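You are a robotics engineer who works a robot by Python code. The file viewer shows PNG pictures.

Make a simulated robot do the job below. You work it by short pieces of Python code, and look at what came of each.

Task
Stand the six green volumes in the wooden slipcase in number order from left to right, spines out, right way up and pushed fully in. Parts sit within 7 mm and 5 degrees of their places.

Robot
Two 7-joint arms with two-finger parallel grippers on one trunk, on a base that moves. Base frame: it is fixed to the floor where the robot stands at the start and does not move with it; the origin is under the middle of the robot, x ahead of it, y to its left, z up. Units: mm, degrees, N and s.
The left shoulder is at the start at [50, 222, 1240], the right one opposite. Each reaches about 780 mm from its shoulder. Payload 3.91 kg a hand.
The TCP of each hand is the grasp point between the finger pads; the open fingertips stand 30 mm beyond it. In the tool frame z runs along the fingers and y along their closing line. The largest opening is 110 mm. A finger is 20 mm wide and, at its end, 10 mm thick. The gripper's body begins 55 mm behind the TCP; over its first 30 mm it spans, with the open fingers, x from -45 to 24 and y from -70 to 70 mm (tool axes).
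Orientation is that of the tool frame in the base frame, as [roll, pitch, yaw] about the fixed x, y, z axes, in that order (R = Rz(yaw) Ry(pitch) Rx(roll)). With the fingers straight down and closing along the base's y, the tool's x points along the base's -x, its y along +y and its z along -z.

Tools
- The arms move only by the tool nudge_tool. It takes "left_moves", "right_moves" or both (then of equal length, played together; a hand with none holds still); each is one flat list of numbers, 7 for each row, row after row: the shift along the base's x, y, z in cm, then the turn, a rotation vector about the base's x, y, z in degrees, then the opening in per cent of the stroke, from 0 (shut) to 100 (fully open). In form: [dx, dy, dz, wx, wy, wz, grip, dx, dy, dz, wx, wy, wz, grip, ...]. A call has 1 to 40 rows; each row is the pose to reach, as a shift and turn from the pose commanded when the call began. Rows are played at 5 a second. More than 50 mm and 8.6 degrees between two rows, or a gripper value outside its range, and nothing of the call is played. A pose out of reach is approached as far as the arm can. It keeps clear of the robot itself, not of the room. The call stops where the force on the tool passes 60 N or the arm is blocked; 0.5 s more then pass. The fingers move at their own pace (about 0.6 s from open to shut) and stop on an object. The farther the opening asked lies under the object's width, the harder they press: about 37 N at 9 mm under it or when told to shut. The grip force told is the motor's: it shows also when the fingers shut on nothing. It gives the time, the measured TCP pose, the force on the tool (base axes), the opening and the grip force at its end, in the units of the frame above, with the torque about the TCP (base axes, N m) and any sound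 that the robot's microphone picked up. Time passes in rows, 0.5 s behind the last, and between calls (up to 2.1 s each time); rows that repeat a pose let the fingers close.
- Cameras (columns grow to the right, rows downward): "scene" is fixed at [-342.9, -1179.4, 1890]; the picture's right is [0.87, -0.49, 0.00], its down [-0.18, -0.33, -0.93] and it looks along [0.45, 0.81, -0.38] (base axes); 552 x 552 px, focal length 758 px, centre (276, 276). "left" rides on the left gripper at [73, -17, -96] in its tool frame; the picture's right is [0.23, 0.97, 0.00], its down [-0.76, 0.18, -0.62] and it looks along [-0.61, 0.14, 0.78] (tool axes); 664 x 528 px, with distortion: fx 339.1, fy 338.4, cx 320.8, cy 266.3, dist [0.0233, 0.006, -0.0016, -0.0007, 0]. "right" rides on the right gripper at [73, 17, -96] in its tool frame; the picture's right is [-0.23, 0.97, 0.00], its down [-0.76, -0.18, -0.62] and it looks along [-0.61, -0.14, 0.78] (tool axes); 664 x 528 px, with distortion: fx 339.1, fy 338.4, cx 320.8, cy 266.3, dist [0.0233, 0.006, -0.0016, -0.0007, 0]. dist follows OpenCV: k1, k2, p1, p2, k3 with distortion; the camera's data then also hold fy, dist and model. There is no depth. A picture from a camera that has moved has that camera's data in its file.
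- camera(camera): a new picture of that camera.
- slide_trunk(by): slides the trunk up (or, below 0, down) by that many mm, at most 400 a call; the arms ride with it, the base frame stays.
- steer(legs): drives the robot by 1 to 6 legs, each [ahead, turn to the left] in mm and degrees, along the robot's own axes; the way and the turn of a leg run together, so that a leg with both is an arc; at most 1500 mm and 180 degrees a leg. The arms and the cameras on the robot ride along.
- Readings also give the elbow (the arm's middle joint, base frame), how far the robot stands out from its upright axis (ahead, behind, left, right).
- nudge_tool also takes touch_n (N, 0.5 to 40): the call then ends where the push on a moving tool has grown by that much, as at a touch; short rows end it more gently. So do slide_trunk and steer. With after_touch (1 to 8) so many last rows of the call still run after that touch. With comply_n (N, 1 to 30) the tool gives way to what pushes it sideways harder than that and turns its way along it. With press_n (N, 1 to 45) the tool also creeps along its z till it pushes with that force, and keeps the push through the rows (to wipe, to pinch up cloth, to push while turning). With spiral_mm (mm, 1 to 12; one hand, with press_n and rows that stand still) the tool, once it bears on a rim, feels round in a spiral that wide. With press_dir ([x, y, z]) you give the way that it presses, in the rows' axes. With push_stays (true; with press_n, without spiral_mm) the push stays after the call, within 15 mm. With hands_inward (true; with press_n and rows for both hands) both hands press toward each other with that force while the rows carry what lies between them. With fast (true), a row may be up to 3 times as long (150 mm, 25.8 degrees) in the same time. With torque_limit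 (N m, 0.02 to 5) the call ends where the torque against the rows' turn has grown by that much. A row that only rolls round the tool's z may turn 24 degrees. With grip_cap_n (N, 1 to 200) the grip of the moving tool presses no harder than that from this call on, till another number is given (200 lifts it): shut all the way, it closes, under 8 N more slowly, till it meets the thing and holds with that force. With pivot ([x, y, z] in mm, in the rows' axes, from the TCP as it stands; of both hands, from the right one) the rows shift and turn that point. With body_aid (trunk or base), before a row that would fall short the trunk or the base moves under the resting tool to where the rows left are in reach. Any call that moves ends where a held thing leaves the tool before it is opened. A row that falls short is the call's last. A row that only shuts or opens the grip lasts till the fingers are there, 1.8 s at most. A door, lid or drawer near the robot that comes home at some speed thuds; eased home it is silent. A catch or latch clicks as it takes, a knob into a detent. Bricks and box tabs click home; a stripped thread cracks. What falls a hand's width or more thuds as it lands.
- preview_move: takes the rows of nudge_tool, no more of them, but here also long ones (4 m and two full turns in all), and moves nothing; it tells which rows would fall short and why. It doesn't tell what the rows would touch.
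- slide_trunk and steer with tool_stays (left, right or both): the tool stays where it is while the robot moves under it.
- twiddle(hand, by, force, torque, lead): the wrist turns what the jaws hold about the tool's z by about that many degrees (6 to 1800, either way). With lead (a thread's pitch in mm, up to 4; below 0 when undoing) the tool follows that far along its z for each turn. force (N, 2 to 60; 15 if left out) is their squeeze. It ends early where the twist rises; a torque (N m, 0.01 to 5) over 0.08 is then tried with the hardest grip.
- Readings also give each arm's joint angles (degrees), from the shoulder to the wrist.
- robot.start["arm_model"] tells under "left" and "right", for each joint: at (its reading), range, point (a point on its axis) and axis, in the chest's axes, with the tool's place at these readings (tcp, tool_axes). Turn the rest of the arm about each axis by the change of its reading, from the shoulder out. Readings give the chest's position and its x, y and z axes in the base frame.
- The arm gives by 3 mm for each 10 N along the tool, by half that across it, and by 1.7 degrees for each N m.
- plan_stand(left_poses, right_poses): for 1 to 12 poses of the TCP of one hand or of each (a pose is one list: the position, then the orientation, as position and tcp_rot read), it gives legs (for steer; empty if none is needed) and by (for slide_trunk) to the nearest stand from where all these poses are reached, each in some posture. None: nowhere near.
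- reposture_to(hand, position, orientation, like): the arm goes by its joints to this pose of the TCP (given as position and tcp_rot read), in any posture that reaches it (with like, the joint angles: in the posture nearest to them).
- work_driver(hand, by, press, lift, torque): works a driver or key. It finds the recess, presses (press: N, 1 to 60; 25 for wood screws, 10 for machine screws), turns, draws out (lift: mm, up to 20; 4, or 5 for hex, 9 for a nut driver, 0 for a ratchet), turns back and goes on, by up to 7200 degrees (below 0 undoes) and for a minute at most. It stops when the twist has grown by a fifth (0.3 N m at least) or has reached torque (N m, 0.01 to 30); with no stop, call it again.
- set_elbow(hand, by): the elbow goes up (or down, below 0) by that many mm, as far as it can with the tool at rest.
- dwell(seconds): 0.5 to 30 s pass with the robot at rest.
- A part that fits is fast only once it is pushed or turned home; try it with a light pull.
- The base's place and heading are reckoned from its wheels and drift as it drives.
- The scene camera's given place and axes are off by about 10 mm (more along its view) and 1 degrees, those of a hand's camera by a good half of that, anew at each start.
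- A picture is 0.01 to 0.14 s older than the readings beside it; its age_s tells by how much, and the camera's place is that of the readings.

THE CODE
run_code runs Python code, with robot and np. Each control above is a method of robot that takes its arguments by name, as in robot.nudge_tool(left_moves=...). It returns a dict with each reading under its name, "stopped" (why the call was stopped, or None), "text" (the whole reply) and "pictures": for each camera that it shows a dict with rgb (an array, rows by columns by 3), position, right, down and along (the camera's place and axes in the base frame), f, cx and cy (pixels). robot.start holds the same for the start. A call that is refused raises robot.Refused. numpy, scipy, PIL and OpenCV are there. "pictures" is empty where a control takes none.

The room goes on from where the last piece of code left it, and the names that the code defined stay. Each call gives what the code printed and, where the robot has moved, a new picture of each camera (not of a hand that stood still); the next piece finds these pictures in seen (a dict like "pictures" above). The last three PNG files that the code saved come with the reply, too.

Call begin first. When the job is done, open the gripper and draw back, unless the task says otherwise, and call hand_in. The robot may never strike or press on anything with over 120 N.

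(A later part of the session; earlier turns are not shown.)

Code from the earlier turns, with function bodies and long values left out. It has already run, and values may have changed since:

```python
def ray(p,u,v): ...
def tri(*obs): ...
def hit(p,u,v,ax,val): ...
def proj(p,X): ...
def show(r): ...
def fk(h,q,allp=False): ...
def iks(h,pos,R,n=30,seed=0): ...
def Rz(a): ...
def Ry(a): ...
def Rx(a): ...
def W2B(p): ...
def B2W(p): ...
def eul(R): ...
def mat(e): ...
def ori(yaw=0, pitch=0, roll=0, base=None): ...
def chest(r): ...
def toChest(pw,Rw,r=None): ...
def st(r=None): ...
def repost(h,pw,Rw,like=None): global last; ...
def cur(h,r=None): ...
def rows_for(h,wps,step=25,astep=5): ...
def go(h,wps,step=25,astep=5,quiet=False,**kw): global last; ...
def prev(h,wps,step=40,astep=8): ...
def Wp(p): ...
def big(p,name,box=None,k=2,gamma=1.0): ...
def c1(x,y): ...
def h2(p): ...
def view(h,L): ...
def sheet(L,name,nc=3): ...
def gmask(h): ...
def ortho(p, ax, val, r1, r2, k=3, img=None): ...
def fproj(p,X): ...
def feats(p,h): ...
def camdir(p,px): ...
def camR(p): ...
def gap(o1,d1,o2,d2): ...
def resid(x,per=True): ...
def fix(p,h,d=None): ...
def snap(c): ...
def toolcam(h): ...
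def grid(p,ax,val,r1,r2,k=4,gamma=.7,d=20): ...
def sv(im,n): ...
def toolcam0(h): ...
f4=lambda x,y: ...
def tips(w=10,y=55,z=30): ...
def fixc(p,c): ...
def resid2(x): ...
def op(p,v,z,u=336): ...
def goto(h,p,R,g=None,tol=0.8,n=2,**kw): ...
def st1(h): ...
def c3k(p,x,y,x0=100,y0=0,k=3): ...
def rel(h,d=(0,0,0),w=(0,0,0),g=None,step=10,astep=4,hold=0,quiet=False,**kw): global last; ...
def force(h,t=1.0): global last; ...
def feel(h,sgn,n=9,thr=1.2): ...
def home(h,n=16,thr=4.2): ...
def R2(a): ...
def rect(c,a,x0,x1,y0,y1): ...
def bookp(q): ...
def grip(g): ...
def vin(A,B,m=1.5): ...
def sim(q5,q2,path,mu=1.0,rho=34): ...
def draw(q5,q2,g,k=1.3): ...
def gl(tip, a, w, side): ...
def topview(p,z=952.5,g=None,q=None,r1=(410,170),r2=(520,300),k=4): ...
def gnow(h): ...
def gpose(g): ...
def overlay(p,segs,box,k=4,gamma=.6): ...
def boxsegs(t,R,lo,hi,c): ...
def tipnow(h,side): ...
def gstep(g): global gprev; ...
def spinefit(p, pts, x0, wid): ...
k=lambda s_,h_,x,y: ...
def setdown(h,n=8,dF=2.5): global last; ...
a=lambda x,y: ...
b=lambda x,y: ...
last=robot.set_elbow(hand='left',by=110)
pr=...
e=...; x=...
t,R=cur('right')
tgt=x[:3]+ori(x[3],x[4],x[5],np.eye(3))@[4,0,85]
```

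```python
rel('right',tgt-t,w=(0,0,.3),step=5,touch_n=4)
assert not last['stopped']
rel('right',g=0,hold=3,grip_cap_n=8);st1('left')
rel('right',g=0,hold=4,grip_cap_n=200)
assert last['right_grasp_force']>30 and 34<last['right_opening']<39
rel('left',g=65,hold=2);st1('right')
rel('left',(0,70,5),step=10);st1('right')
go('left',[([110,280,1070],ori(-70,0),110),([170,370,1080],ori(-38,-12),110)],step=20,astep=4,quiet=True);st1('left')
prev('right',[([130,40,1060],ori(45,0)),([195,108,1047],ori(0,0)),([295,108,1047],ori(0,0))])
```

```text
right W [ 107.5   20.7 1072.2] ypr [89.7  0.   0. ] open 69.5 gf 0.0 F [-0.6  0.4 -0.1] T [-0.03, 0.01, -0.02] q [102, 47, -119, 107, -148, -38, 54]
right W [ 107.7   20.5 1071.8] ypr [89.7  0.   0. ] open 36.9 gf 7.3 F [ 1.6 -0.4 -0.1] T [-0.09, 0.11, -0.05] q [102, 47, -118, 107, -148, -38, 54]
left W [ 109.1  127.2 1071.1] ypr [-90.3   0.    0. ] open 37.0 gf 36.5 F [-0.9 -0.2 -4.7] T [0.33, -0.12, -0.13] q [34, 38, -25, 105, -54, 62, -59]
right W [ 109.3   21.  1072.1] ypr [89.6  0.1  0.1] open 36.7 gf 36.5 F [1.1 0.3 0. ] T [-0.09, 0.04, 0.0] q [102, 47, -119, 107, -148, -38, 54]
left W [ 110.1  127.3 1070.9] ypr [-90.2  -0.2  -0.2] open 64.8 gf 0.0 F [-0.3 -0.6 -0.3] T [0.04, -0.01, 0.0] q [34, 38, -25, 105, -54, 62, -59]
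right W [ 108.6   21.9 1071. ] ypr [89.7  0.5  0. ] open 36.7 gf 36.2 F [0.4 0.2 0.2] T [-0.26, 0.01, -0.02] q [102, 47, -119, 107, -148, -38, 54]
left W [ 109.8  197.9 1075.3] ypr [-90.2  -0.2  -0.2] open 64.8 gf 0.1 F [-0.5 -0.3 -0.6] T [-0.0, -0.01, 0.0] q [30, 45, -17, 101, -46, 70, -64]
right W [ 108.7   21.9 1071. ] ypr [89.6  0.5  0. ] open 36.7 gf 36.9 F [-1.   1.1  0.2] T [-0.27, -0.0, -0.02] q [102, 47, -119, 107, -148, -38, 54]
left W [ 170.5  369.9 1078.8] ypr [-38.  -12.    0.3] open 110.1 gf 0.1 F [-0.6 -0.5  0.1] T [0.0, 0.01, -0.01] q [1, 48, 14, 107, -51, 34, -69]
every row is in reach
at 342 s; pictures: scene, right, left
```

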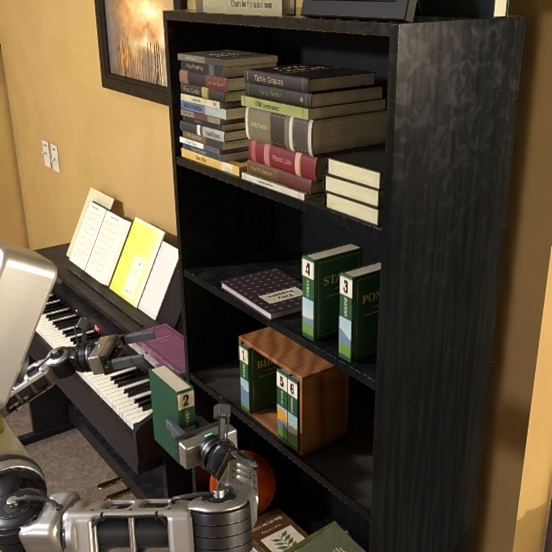

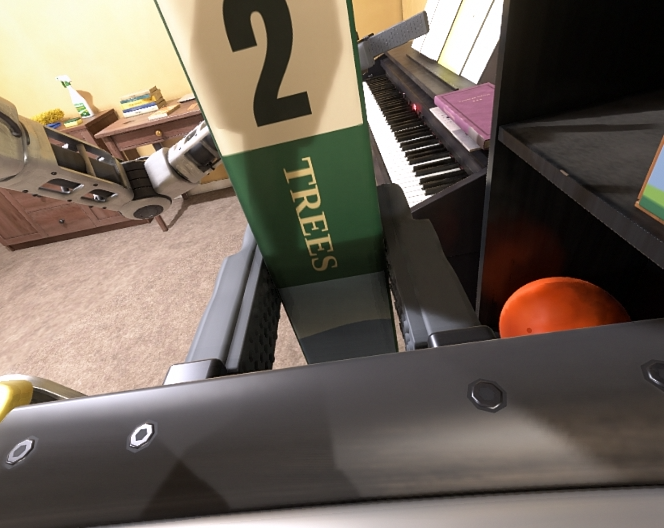

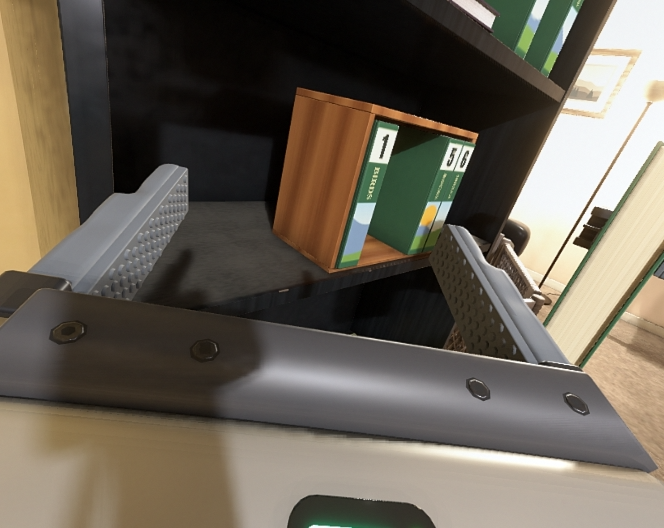

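```python
go('right',[([130,40,1060],ori(45,0)),([185,106,1047],ori(0,-.3))],step=12,astep=2.5,quiet=True);st1('right')
goto('right',[200,108,1046.5],ori(0.1,-0.3),n=1)
pr=snap('right');sv(grid(pr,0,332,(220,-90),(1120,930),k=4),'b.png')
pl=snap('left');big(pl,'a.png',box=(100,0,664,360),k=3,gamma=.8)
```

```text
right W [ 186.5  105.3 1046.6] ypr [ 0.3 -0.1  0. ] open 36.7 gf 36.3 F [-0.3 -1.   0.7] T [-0.01, 0.24, -0.01] q [87, 3, -106, 102, -4, -101, -75]
right W [ 201.   108.5 1047.2] ypr [ 0.  -0.4 -0.1] open 36.7 gf 36.6 F [-0.  -0.1 -0.4] T [-0.01, 0.26, 0.03] q [87, 2, -105, 99, -4, -98, -75]
at 353 s; pictures: scene, right, b.png, a.png
```

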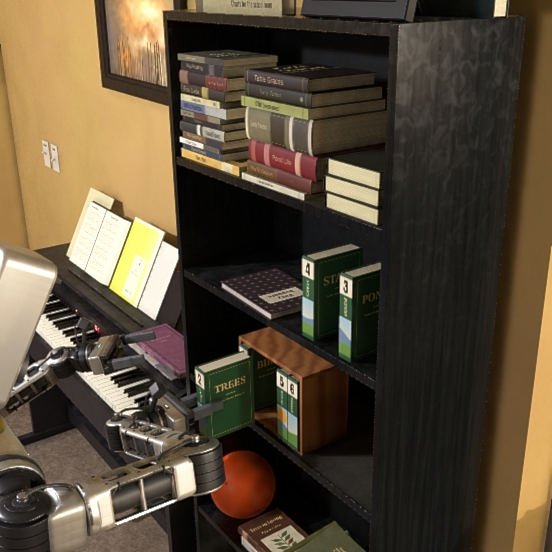

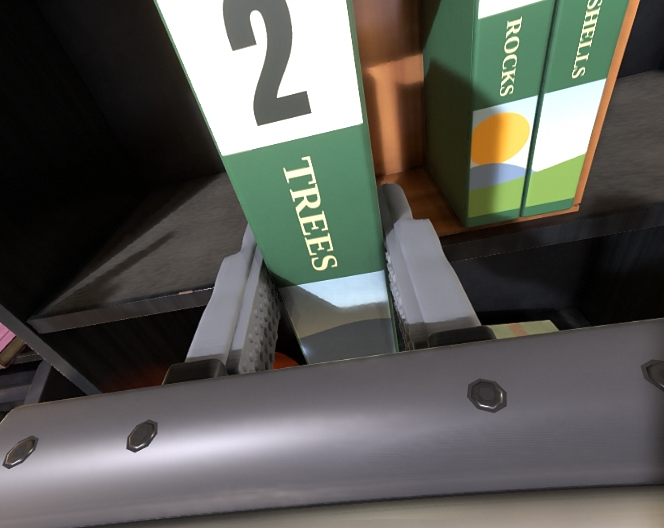

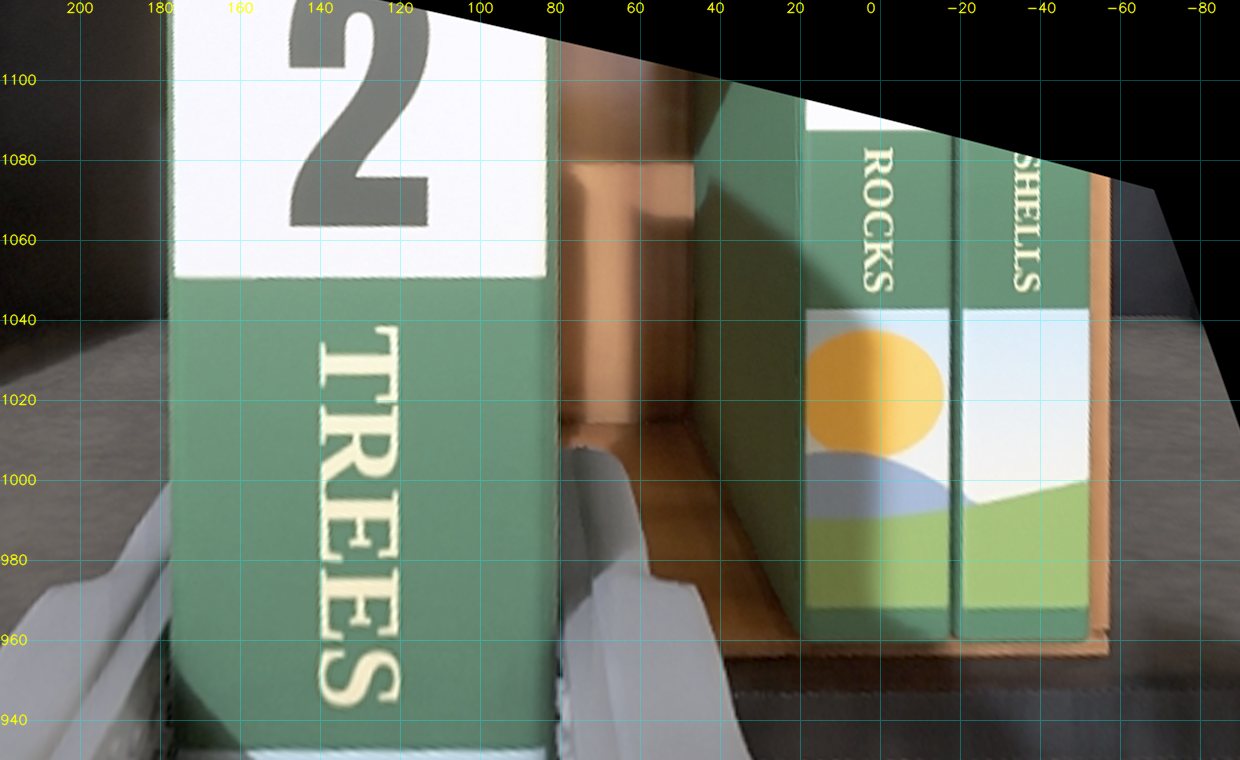

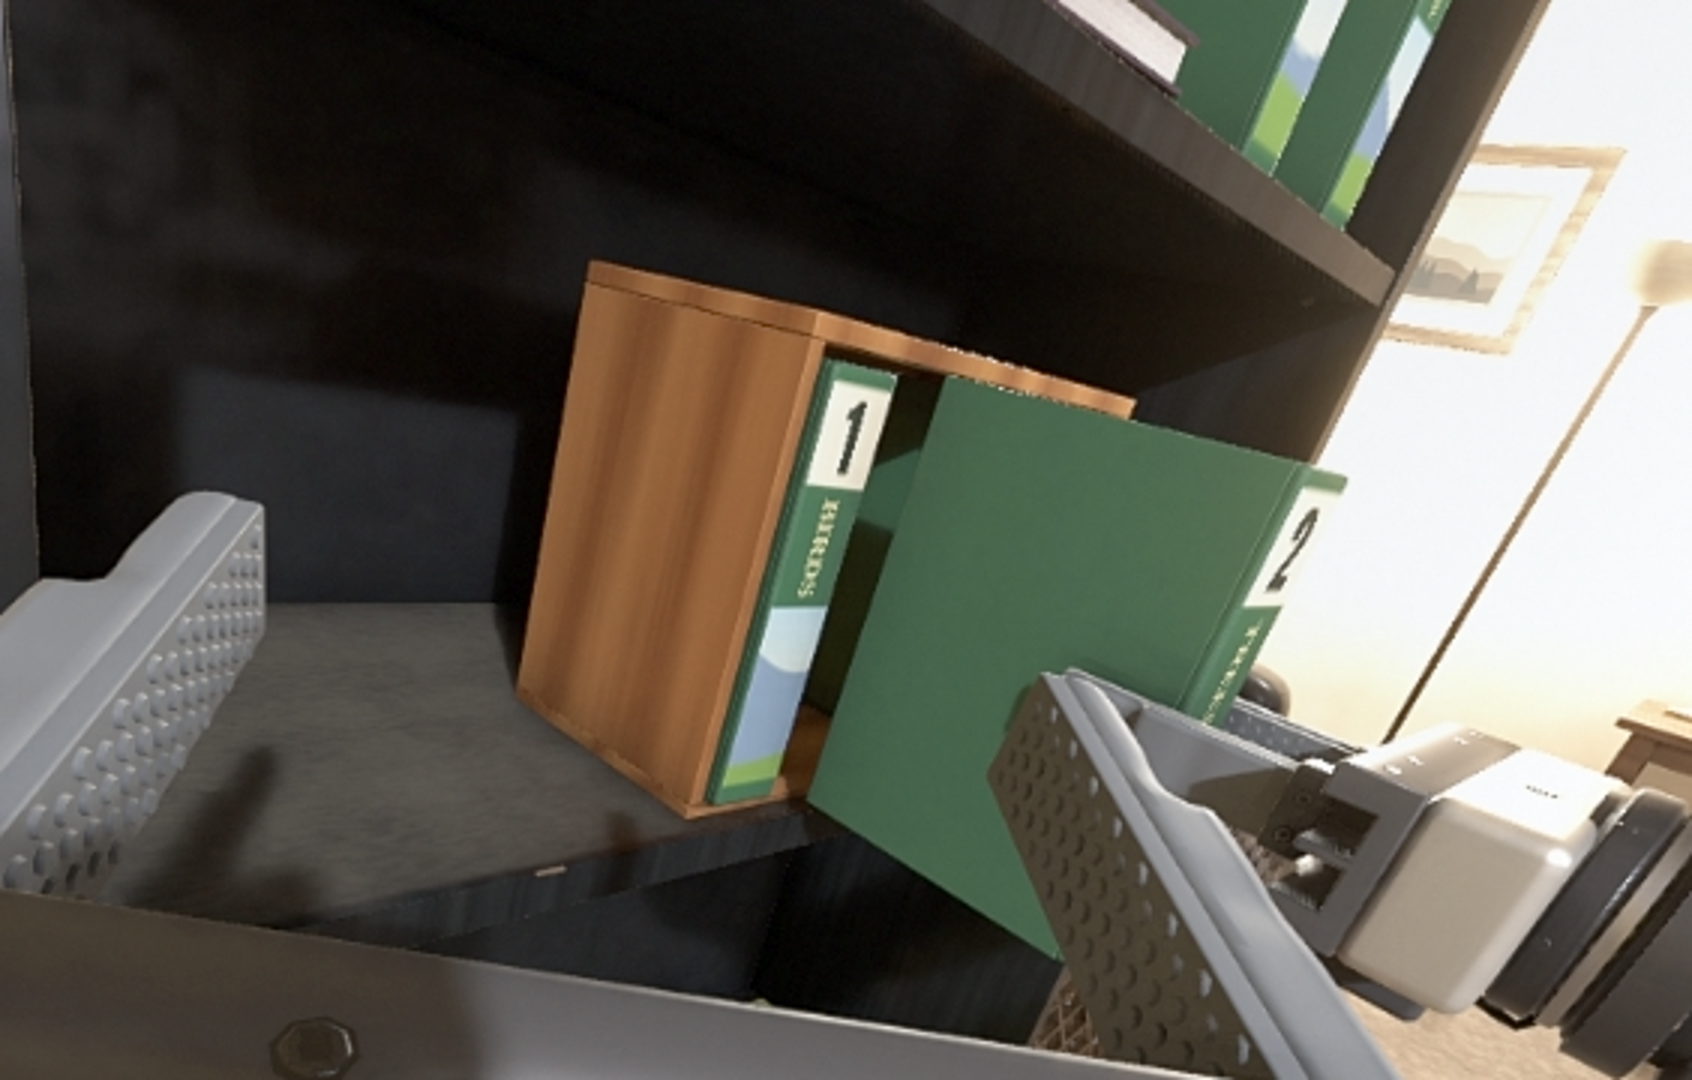

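```python
for nm,(x,y) in dict(top_fore=(945,376),bot_fore=(806,800),top_spine=(1307,463)).items(): print(nm,hit(*c3k(pl,x,y),1,127))
print('case', hit(*c3k(pl,826,342),0,337), hit(*c3k(pl,688,818),0,337),'vol1',hit(*c3k(pl,898,374),0,332),hit(*c3k(pl,768,796),0,332))
rel('right',(8,0,-0.5),hold=1)
rel('right',(40,0,0),step=3,touch_n=3)
if not last['stopped']: rel('right',(45,0,0),step=4,touch_n=3)
pl=snap('left');big(pl,'a.png',box=(100,0,664,360),k=3,gamma=.8)
```

```text
top_fore [ 317.7  127.  1129.8]
bot_fore [318.7 127.  963.9]
top_spine [ 198.   127.  1129.7]
case [ 337.   169.6 1130.9] [337.  175.  953.5] vol1 [ 332.   133.8 1126.9] [332.  135.1 960.1]
right W [ 207.5  107.7 1045.6] ypr [-0.2 -0.5 -0.1] open 36.7 gf 36.6 F [-0.2  0.1  0.1] T [0.01, 0.29, 0.0] q [87, 2, -105, 98, -4, -97, -75]
right W [ 248.5  109.1 1046.8] ypr [-0.1 -0.3 -0.1] open 36.7 gf 36.8 F [-0.7  0.3  1.3] T [0.04, 0.38, -0.04] q [87, 2, -105, 89, -4, -88, -75]
right W [ 294.1  108.2 1046.1] ypr [-0.1 -0.5 -0.1] open 36.7 gf 36.0 F [ 0.3 -0.   0.3] T [-0.03, 0.23, -0.01] q [88, 0, -106, 79, -2, -80, -74]
at 360 s; pictures: scene, right, a.png
```

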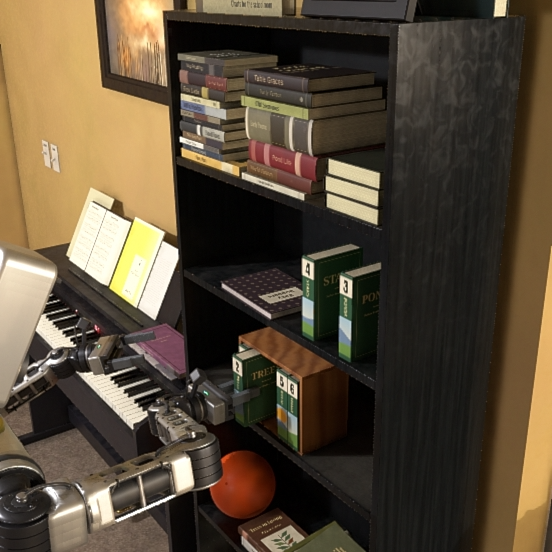

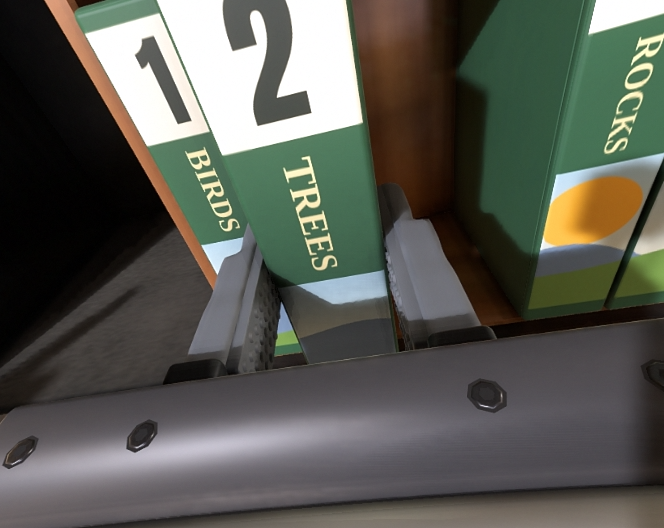

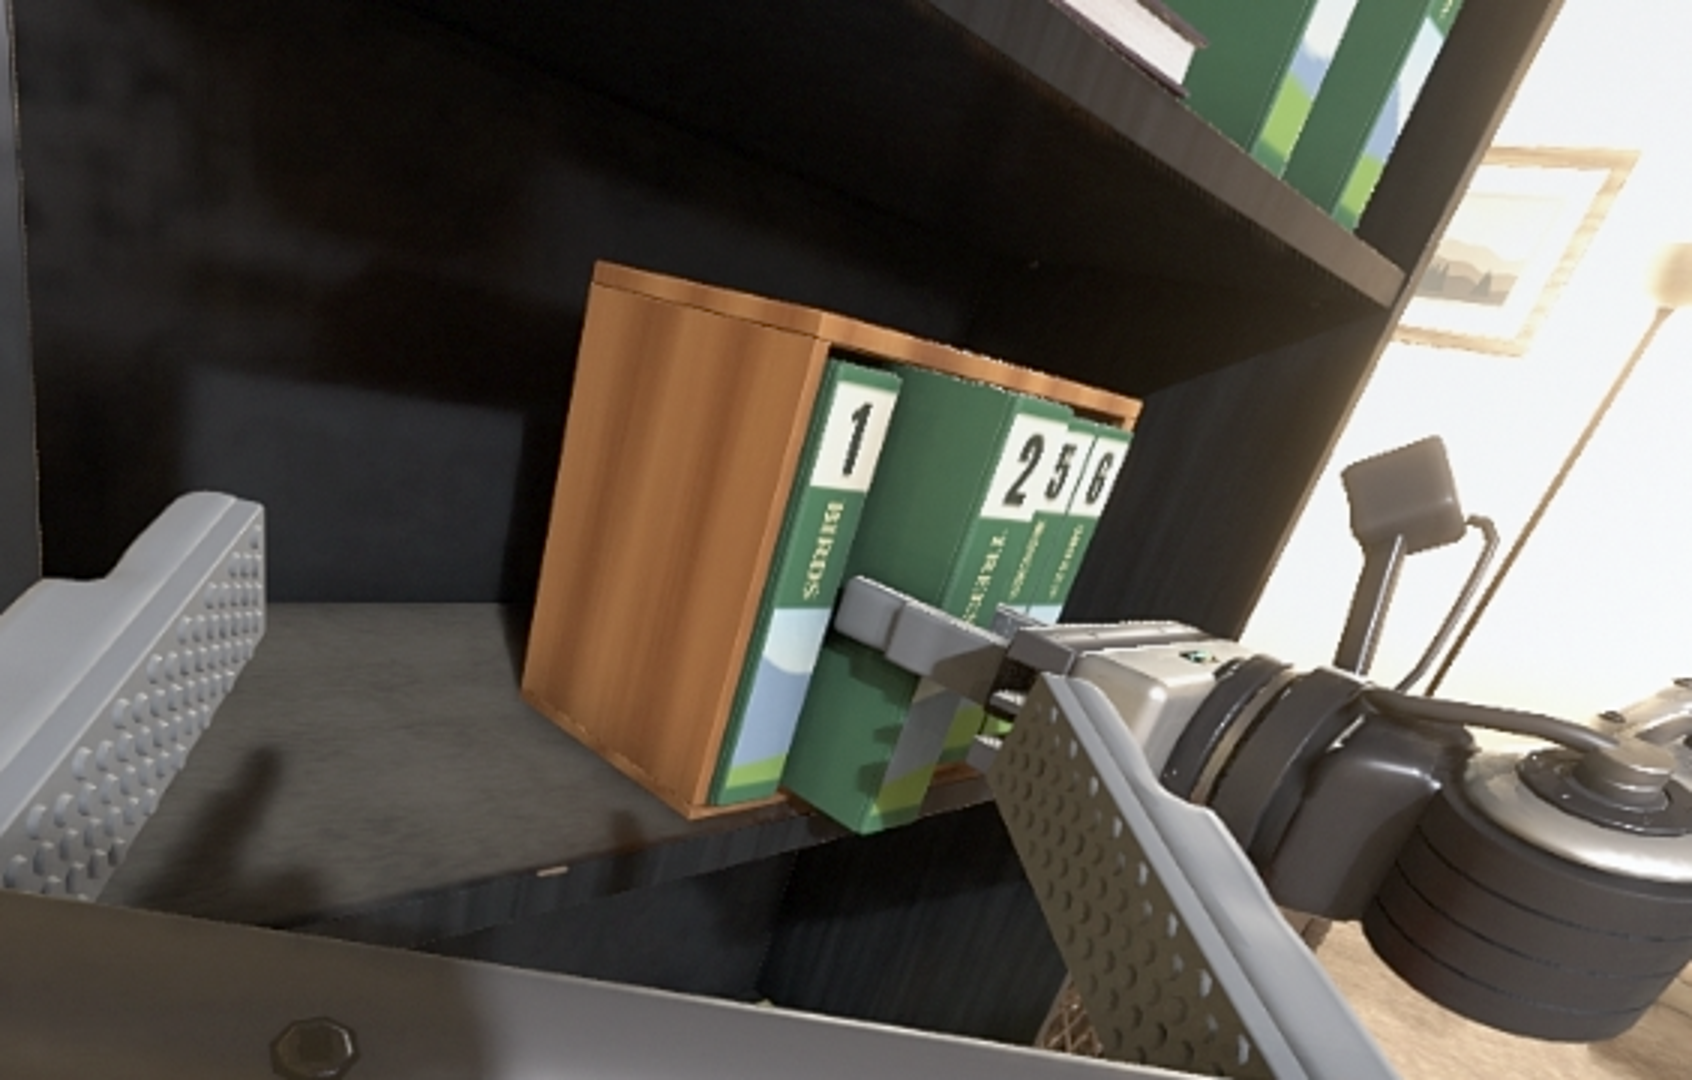

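```python
rel('right',(1.5,2.5,-1),hold=3)
print(feel('right',1,thr=2.6))
for i in range(6):
    rel('right',(0,0,-1),hold=4)
    if last['right_wrist_force'][2]>2: break
```

```text
right W [ 295.3  110.8 1046.7] ypr [-0.1 -0.5 -0.1] open 36.7 gf 36.7 F [-0.7  0.3 -0.3] T [-0.01, 0.27, 0.04] q [88, 0, -106, 78, -2, -79, -74]
right W [ 295.3  111.3 1046.5] ypr [ 0.  -0.5 -0.1] open 36.7 gf 36.1 F [ 0.2 -0.1 -0.6] T [0.01, 0.28, 0.03] q [88, -1, -106, 78, -2, -79, -74]
right W [ 294.8  111.7 1045.6] ypr [ 0.  -0.4 -0.1] open 36.7 gf 36.8 F [-0.1  0.8  0.1] T [-0.0, 0.28, -0.01] q [88, -1, -106, 77, -3, -79, -74]
right W [ 294.7  112.9 1044.5] ypr [-0.2 -0.5 -0.1] open 36.7 gf 37.0 F [-0.4  0.2 -0.2] T [-0.02, 0.26, -0.03] q [88, -1, -106, 77, -3, -79, -74]
right W [ 293.9  114.3 1044.9] ypr [-0.2 -0.5 -0.1] open 36.7 gf 36.2 F [ 0.  -1.8  0.1] T [-0.04, 0.26, -0.05] q [87, -1, -106, 77, -3, -80, -74]
right W [ 293.8  114.4 1044.8] ypr [-0.3 -0.6 -0.1] open 36.7 gf 36.6 F [-0.7 -2.7 -0.4] T [0.03, 0.26, -0.11] q [87, -1, -106, 77, -2, -80, -74]
True
right W [ 294.   114.4 1044.6] ypr [-0.3 -0.5 -0. ] open 36.7 gf 36.1 F [-0.4 -3.3 -0.4] T [-0.0, 0.25, -0.09] q [87, -1, -106, 77, -3, -80, -74]
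right W [ 294.1  114.4 1044.4] ypr [-0.4 -0.6 -0.1] open 36.7 gf 36.7 F [-0.5 -2.6 -0.4] T [-0.0, 0.26, -0.15] q [87, -2, -106, 77, -3, -80, -74]
right W [ 294.6  115.  1042.9] ypr [-0.4 -0.6 -0.1] open 36.7 gf 36.5 F [-0.4 -3.   0.2] T [-0.01, 0.26, -0.06] q [87, -2, -106, 76, -3, -79, -74]
right W [ 294.8  114.6 1042.8] ypr [-0.4 -0.6 -0. ] open 36.7 gf 36.8 F [ 0.2 -2.9 -0.9] T [-0.04, 0.25, -0.11] q [87, -2, -106, 76, -3, -79, -74]
right W [ 294.7  114.6 1042.7] ypr [-0.4 -0.8 -0.1] open 36.7 gf 36.2 F [-1.2 -3.4  0.6] T [-0.04, 0.29, -0.13] q [87, -2, -106, 76, -3, -79, -74]
right W [ 294.7  114.6 1042.7] ypr [-0.3 -0.6 -0. ] open 36.7 gf 36.0 F [-0.8 -3.3 -0.1] T [-0.04, 0.23, -0.11] q [87, -2, -106, 76, -3, -79, -74]
at 373 s; pictures: scene, right
```

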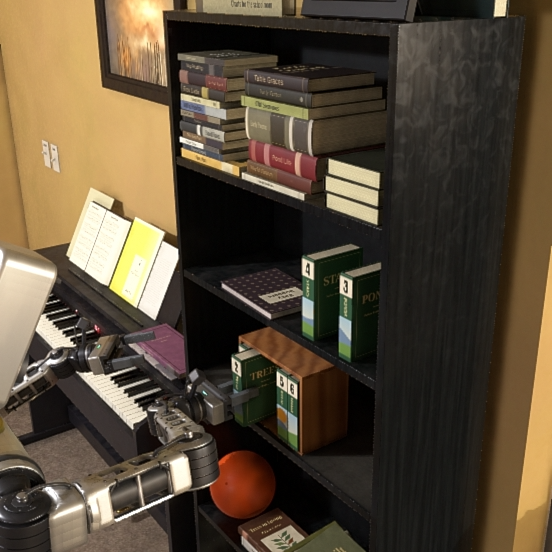

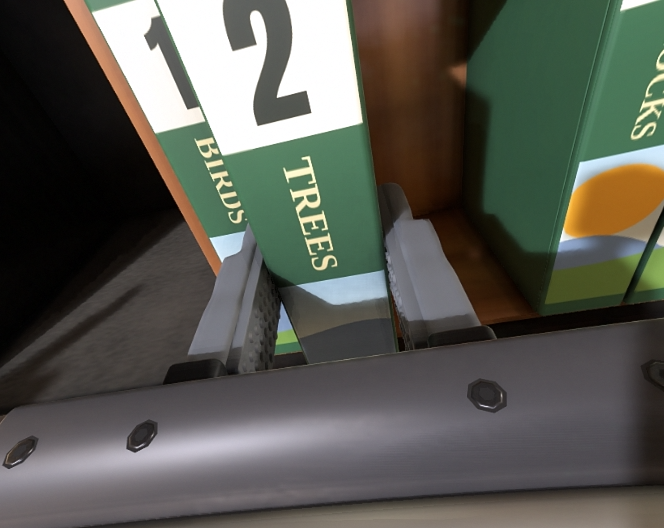

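```python
rel('right',(0,0,-1),hold=4)
rel('right',g=49,hold=2)
rel('right',(-55,0,0),step=8)
goto('right',[247,113.5,1015],ori(0,0),0,n=0)
rel('right',(45,0,0),step=3,touch_n=6.5)
if not last['stopped']:
    rel('right',(3,0,0),step=1,hold=2)
    print(home('right',10,thr=5.2))
pl=snap('left');big(pl,'a.png',box=(100,0,664,360),k=3,gamma=.8)
```

```text
right W [ 294.6  114.5 1042.6] ypr [-0.4 -0.9 -0. ] open 36.7 gf 36.7 F [-2.4 -3.3  0.3] T [-0.07, 0.21, -0.11] q [87, -2, -106, 76, -3, -79, -73]
right W [ 295.2  115.6 1038.6] ypr [-0.3 -0.9 -0. ] open 48.7 gf 0.0 F [-0.1  1.2  0.3] T [-0.01, 0.02, 0.01] q [87, -2, -106, 76, -4, -79, -73]
right W [ 239.8  115.7 1040.7] ypr [-0.5 -0.9 -0.1] open 48.7 gf 0.0 F [-0.6 -0.  -0.7] T [-0.01, 0.0, 0.02] q [87, 0, -106, 89, -4, -90, -74]
right W [ 249.9  114.  1013.6] ypr [ 0.6 -0.4  0.3] open 0.0 gf 26.6 F [ 0.4 -0.9  0. ] T [0.01, -0.02, 0.01] q [84, 0, -108, 86, -6, -88, -72]
right W [ 292.6  112.3 1014.2] ypr [ 0.6 -0.2  0.3] open 0.0 gf 27.2 F [-2.5 -0.   0.7] T [0.01, -0.0, 0.03] q [84, -1, -107, 76, -6, -79, -72]
right W [ 295.6  111.6 1013.9] ypr [ 0.4 -0.2  0.2] open 0.0 gf 27.1 F [-2.5  0.3  1.1] T [0.02, -0.01, -0.04] q [84, -1, -107, 75, -6, -78, -71]
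[ 296.2  111.8 1013.8] [-2.4  0.2 -0.5]
[ 297.8  112.6 1013. ] [-0.1 -0.2 -0.5]
[ 297.   112.9 1013.5] [-2.3  0.4  0.8]
[ 297.4  113.2 1011.5] [-3.5 -0.3 -0.1]
[ 297.4  113.2 1011.5] [-5.5 -0.8  0.5]
True
at 388 s; pictures: scene, right, a.png
```

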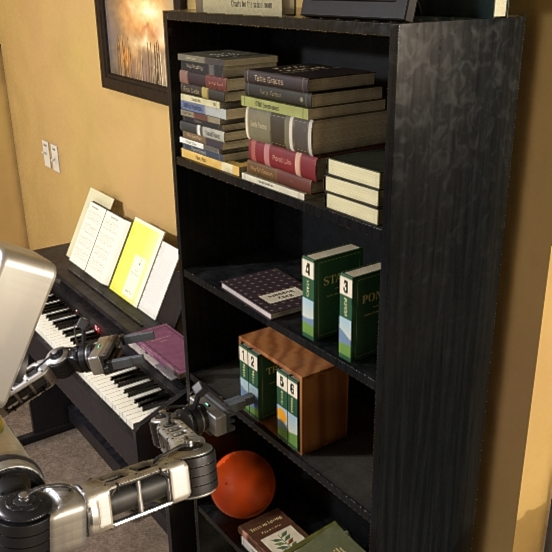

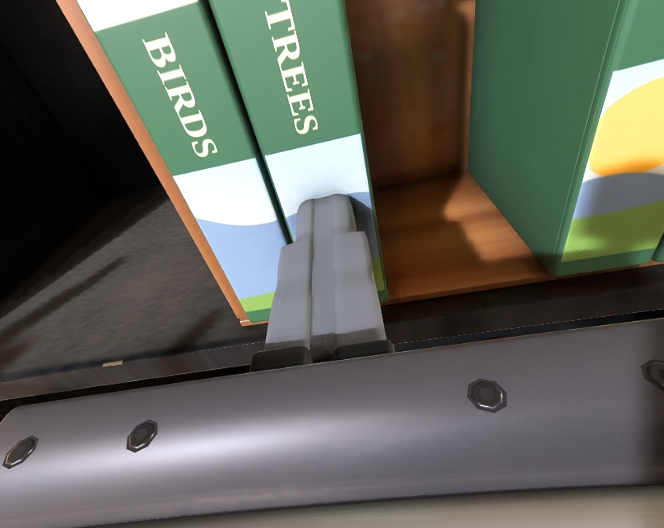

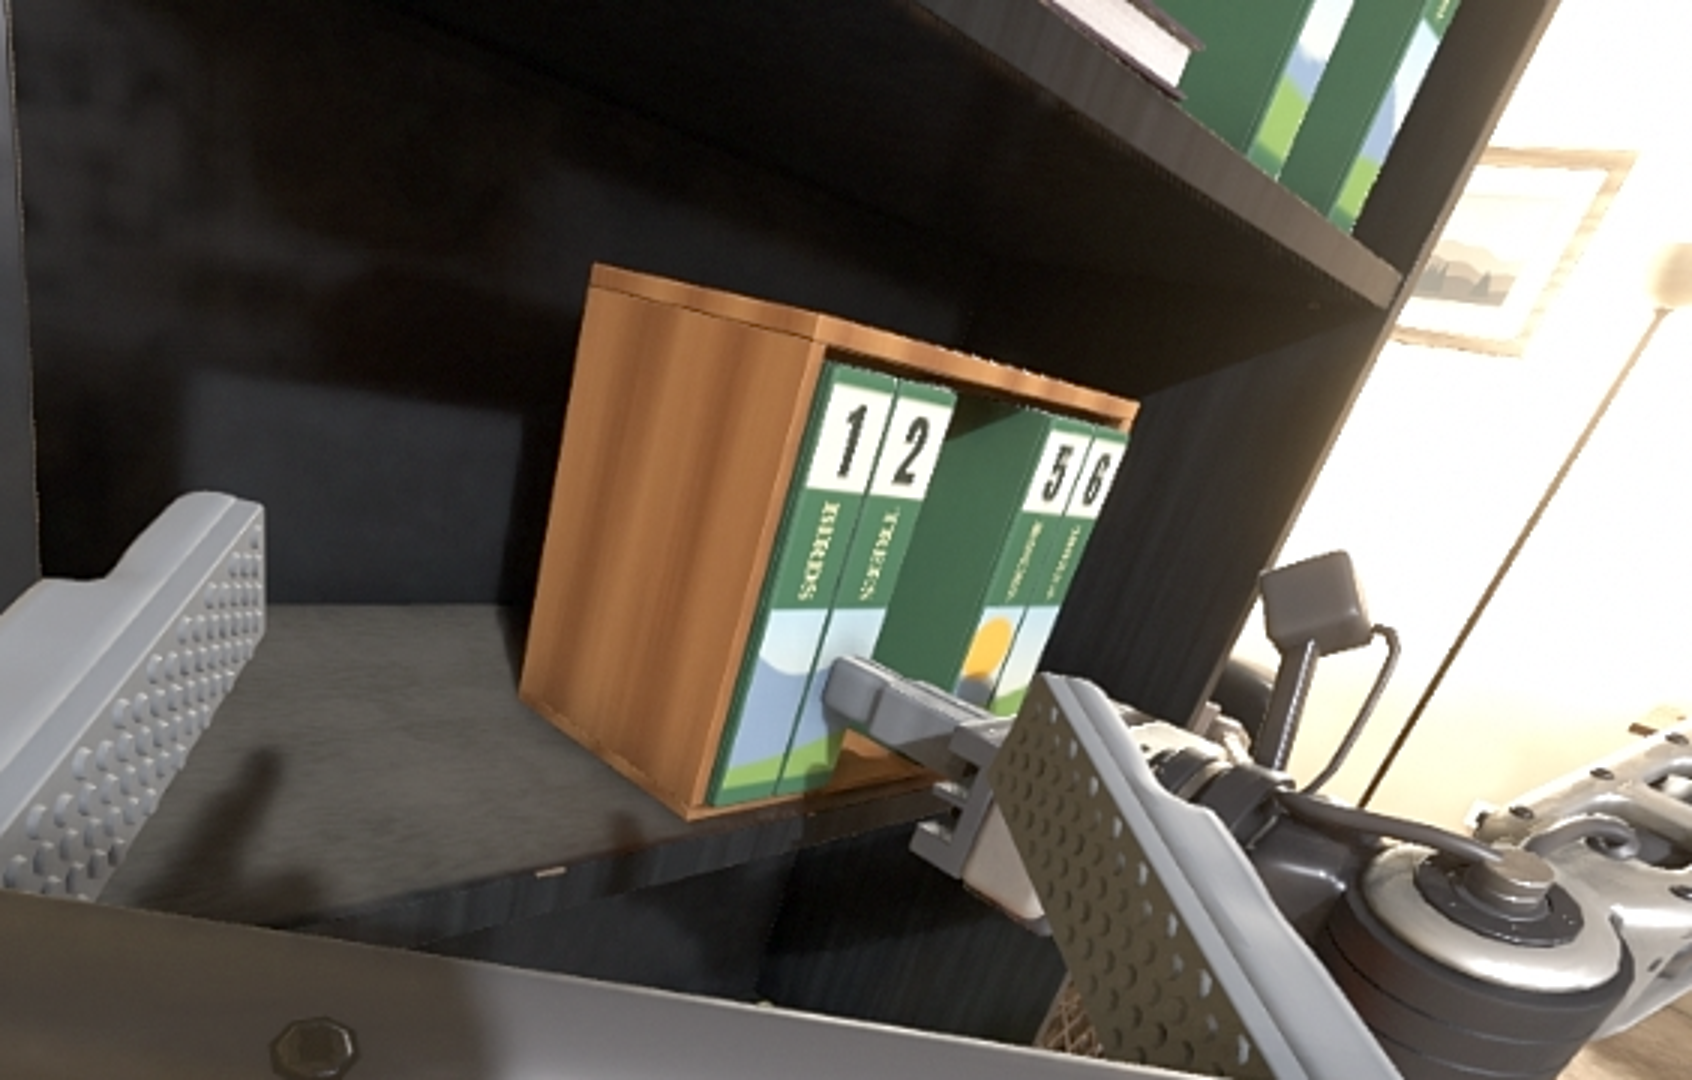

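```python
rel('right',(-50,0,0),step=12,quiet=True)
goto('right',[220,50,1050],ori(0,-15),110,n=0)
A6=snap('right');sv(grid(A6,0,330,(200,-90),(1155,935),k=5),'a.png')
go('right',[([220,-82,1320],ori(0,0),62)],quiet=True)
goto('right',[275,-82,1320],ori(.5,0),62,n=1)
p=snap('right');sv(grid(p,0,333,(10,-230),(1400,1210),k=5),'b.png')
```

```text
right W [ 218.6   48.6 1049.3] ypr [  0.4 -14.9   0.1] open 109.7 gf 0.1 F [-0.5 -0.  -0.1] T [0.01, -0.01, -0.01] q [87, 10, -114, 101, -21, -98, -68]
right W [ 273.3  -82.3 1320.6] ypr [ 0.3 -0.2  0.1] open 62.3 gf 0.1 F [-0.3 -0.2 -0.3] T [-0.0, -0.01, 0.0] q [117, 36, -90, 101, 29, -68, -102]
at 396 s; pictures: scene, right, a.png, b.png
```

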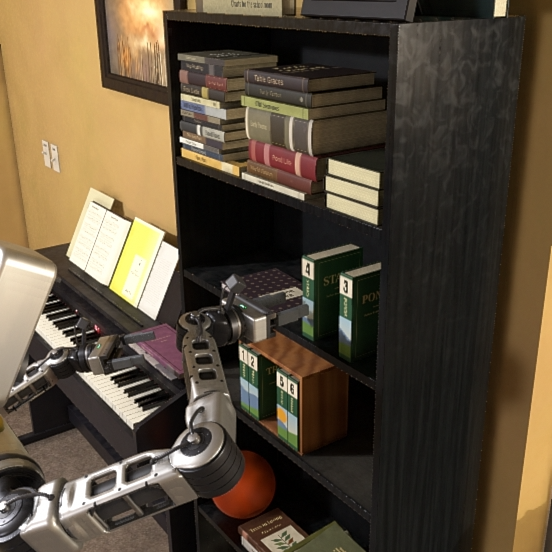

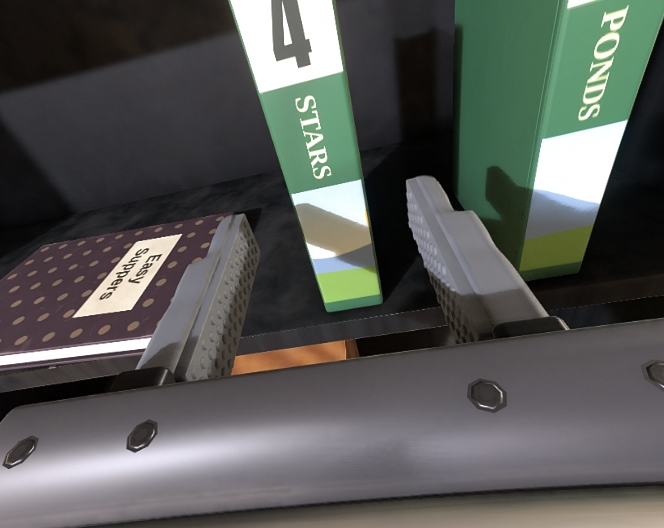

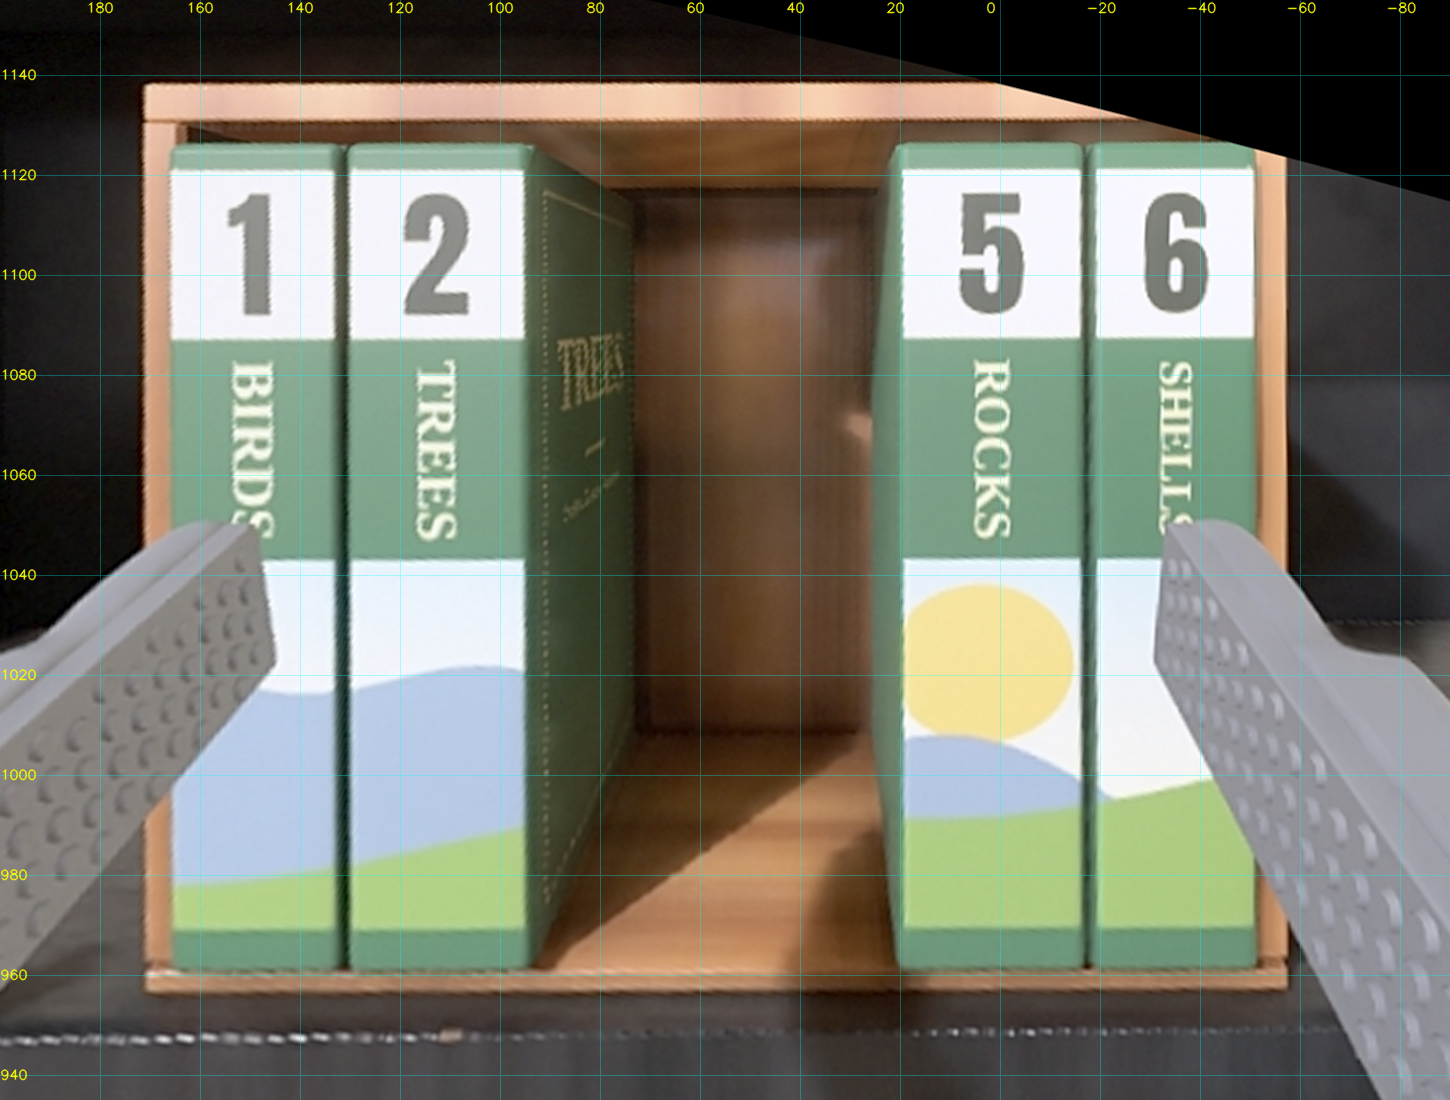

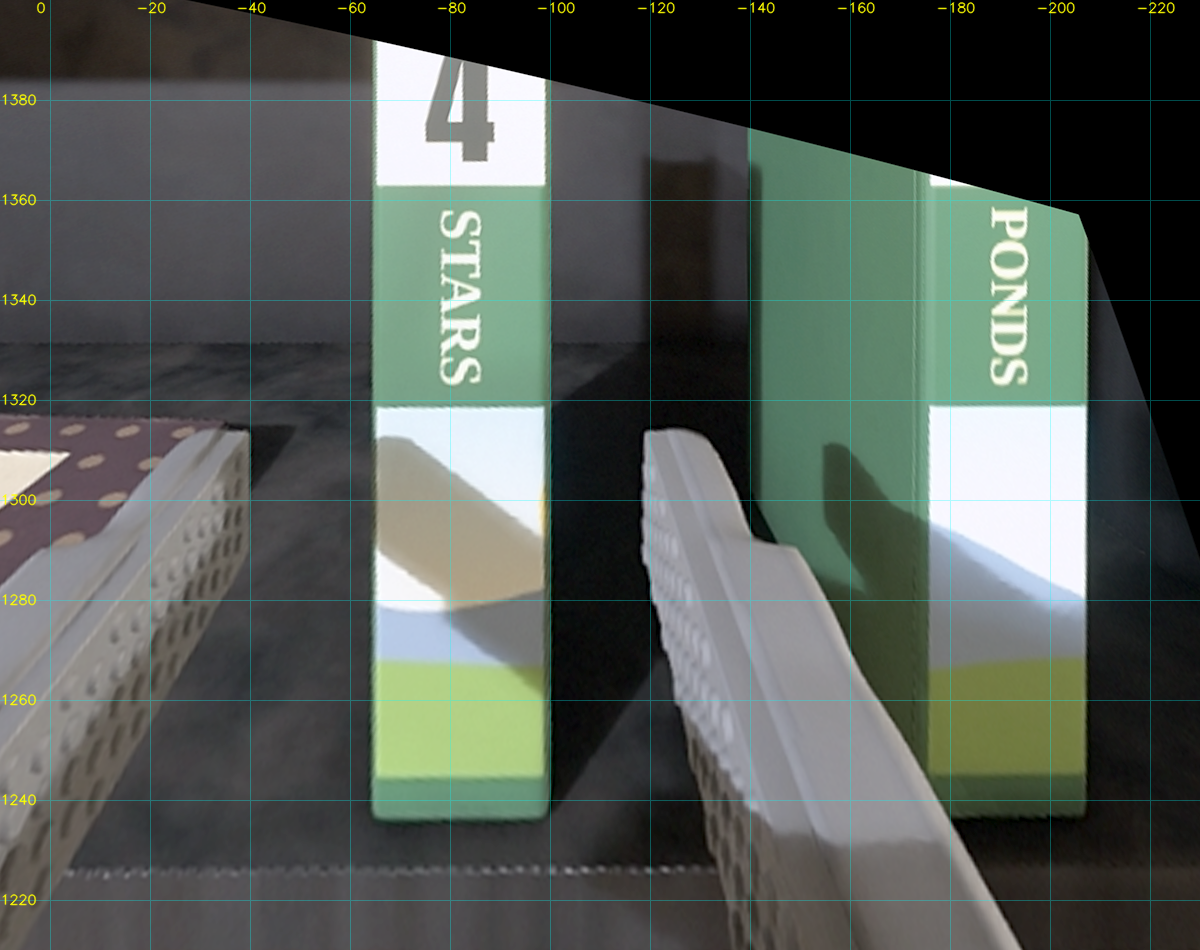

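```python
rel('right',(64.5,0.3,0.5),step=6,touch_n=4)
assert not last['stopped']
rel('right',g=0,hold=3,grip_cap_n=8)
rel('right',g=0,hold=3,grip_cap_n=200)
G4=cur('right')
rel('right',(0,0,10),step=5,hold=1)
rel('right',(-155,0,0),step=15)
go('right',[([185,42,1047],ori(0.2,0))],step=15,quiet=True)
goto('right',[200,43,1047],ori(0.2,0),n=1)
goto('left',[200,260,1080],ori(-35,-12),110,n=0)
pr=snap('right');sv(grid(pr,0,330,(220,-90),(1120,930),k=4),'b.png')
pl=snap('left');big(pl,'a.png',box=(100,0,664,360),k=3,gamma=.8)
```

```text
right W [ 338.2  -83.5 1320.6] ypr [ 0.3 -0.1  0. ] open 62.3 gf 0.0 F [-0.4 -0.4 -1.2] T [-0.02, 0.02, 0.0] q [114, 29, -91, 84, 28, -58, -105]
right W [ 338.2  -83.5 1320.7] ypr [ 0.7 -0.3  0. ] open 35.9 gf 7.2 F [-0.3  0.7  0. ] T [0.03, -0.01, 0.01] q [114, 30, -90, 84, 28, -57, -105]
right W [ 338.2  -83.5 1320.7] ypr [ 0.7 -0.3  0. ] open 35.8 gf 36.0 F [-0.2  0.   0.7] T [-0.01, -0.01, 0.02] q [114, 30, -90, 84, 28, -57, -105]
right W [ 339.9  -82.5 1329.5] ypr [0.6 0.1 0.1] open 35.8 gf 37.0 F [ 0.3  0.1 -4.6] T [-0.02, 0.27, -0.02] q [115, 29, -92, 83, 30, -57, -106]
right W [ 183.   -82.1 1329.3] ypr [ 0.5 -0.   0.2] open 35.8 gf 37.1 F [-0.4  0.6 -5.5] T [0.03, 0.25, 0.02] q [124, 41, -87, 118, 36, -80, -99]
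right W [ 197.8   43.8 1046.6] ypr [0.6 0.3 0. ] open 35.8 gf 36.7 F [-0.2 -0.2 -5. ] T [0.01, 0.28, -0.02] q [93, 13, -111, 111, -2, -97, -69]
left W [ 197.1  260.3 1081.1] ypr [-35.2 -12.    0.1] open 110.1 gf 0.0 F [ 0.5 -0.7  0. ] T [0.02, 0.04, 0.0] q [18, 58, -22, 116, -65, 1, -53]
at 414 s; pictures: scene, right, left, b.png, a.png
```

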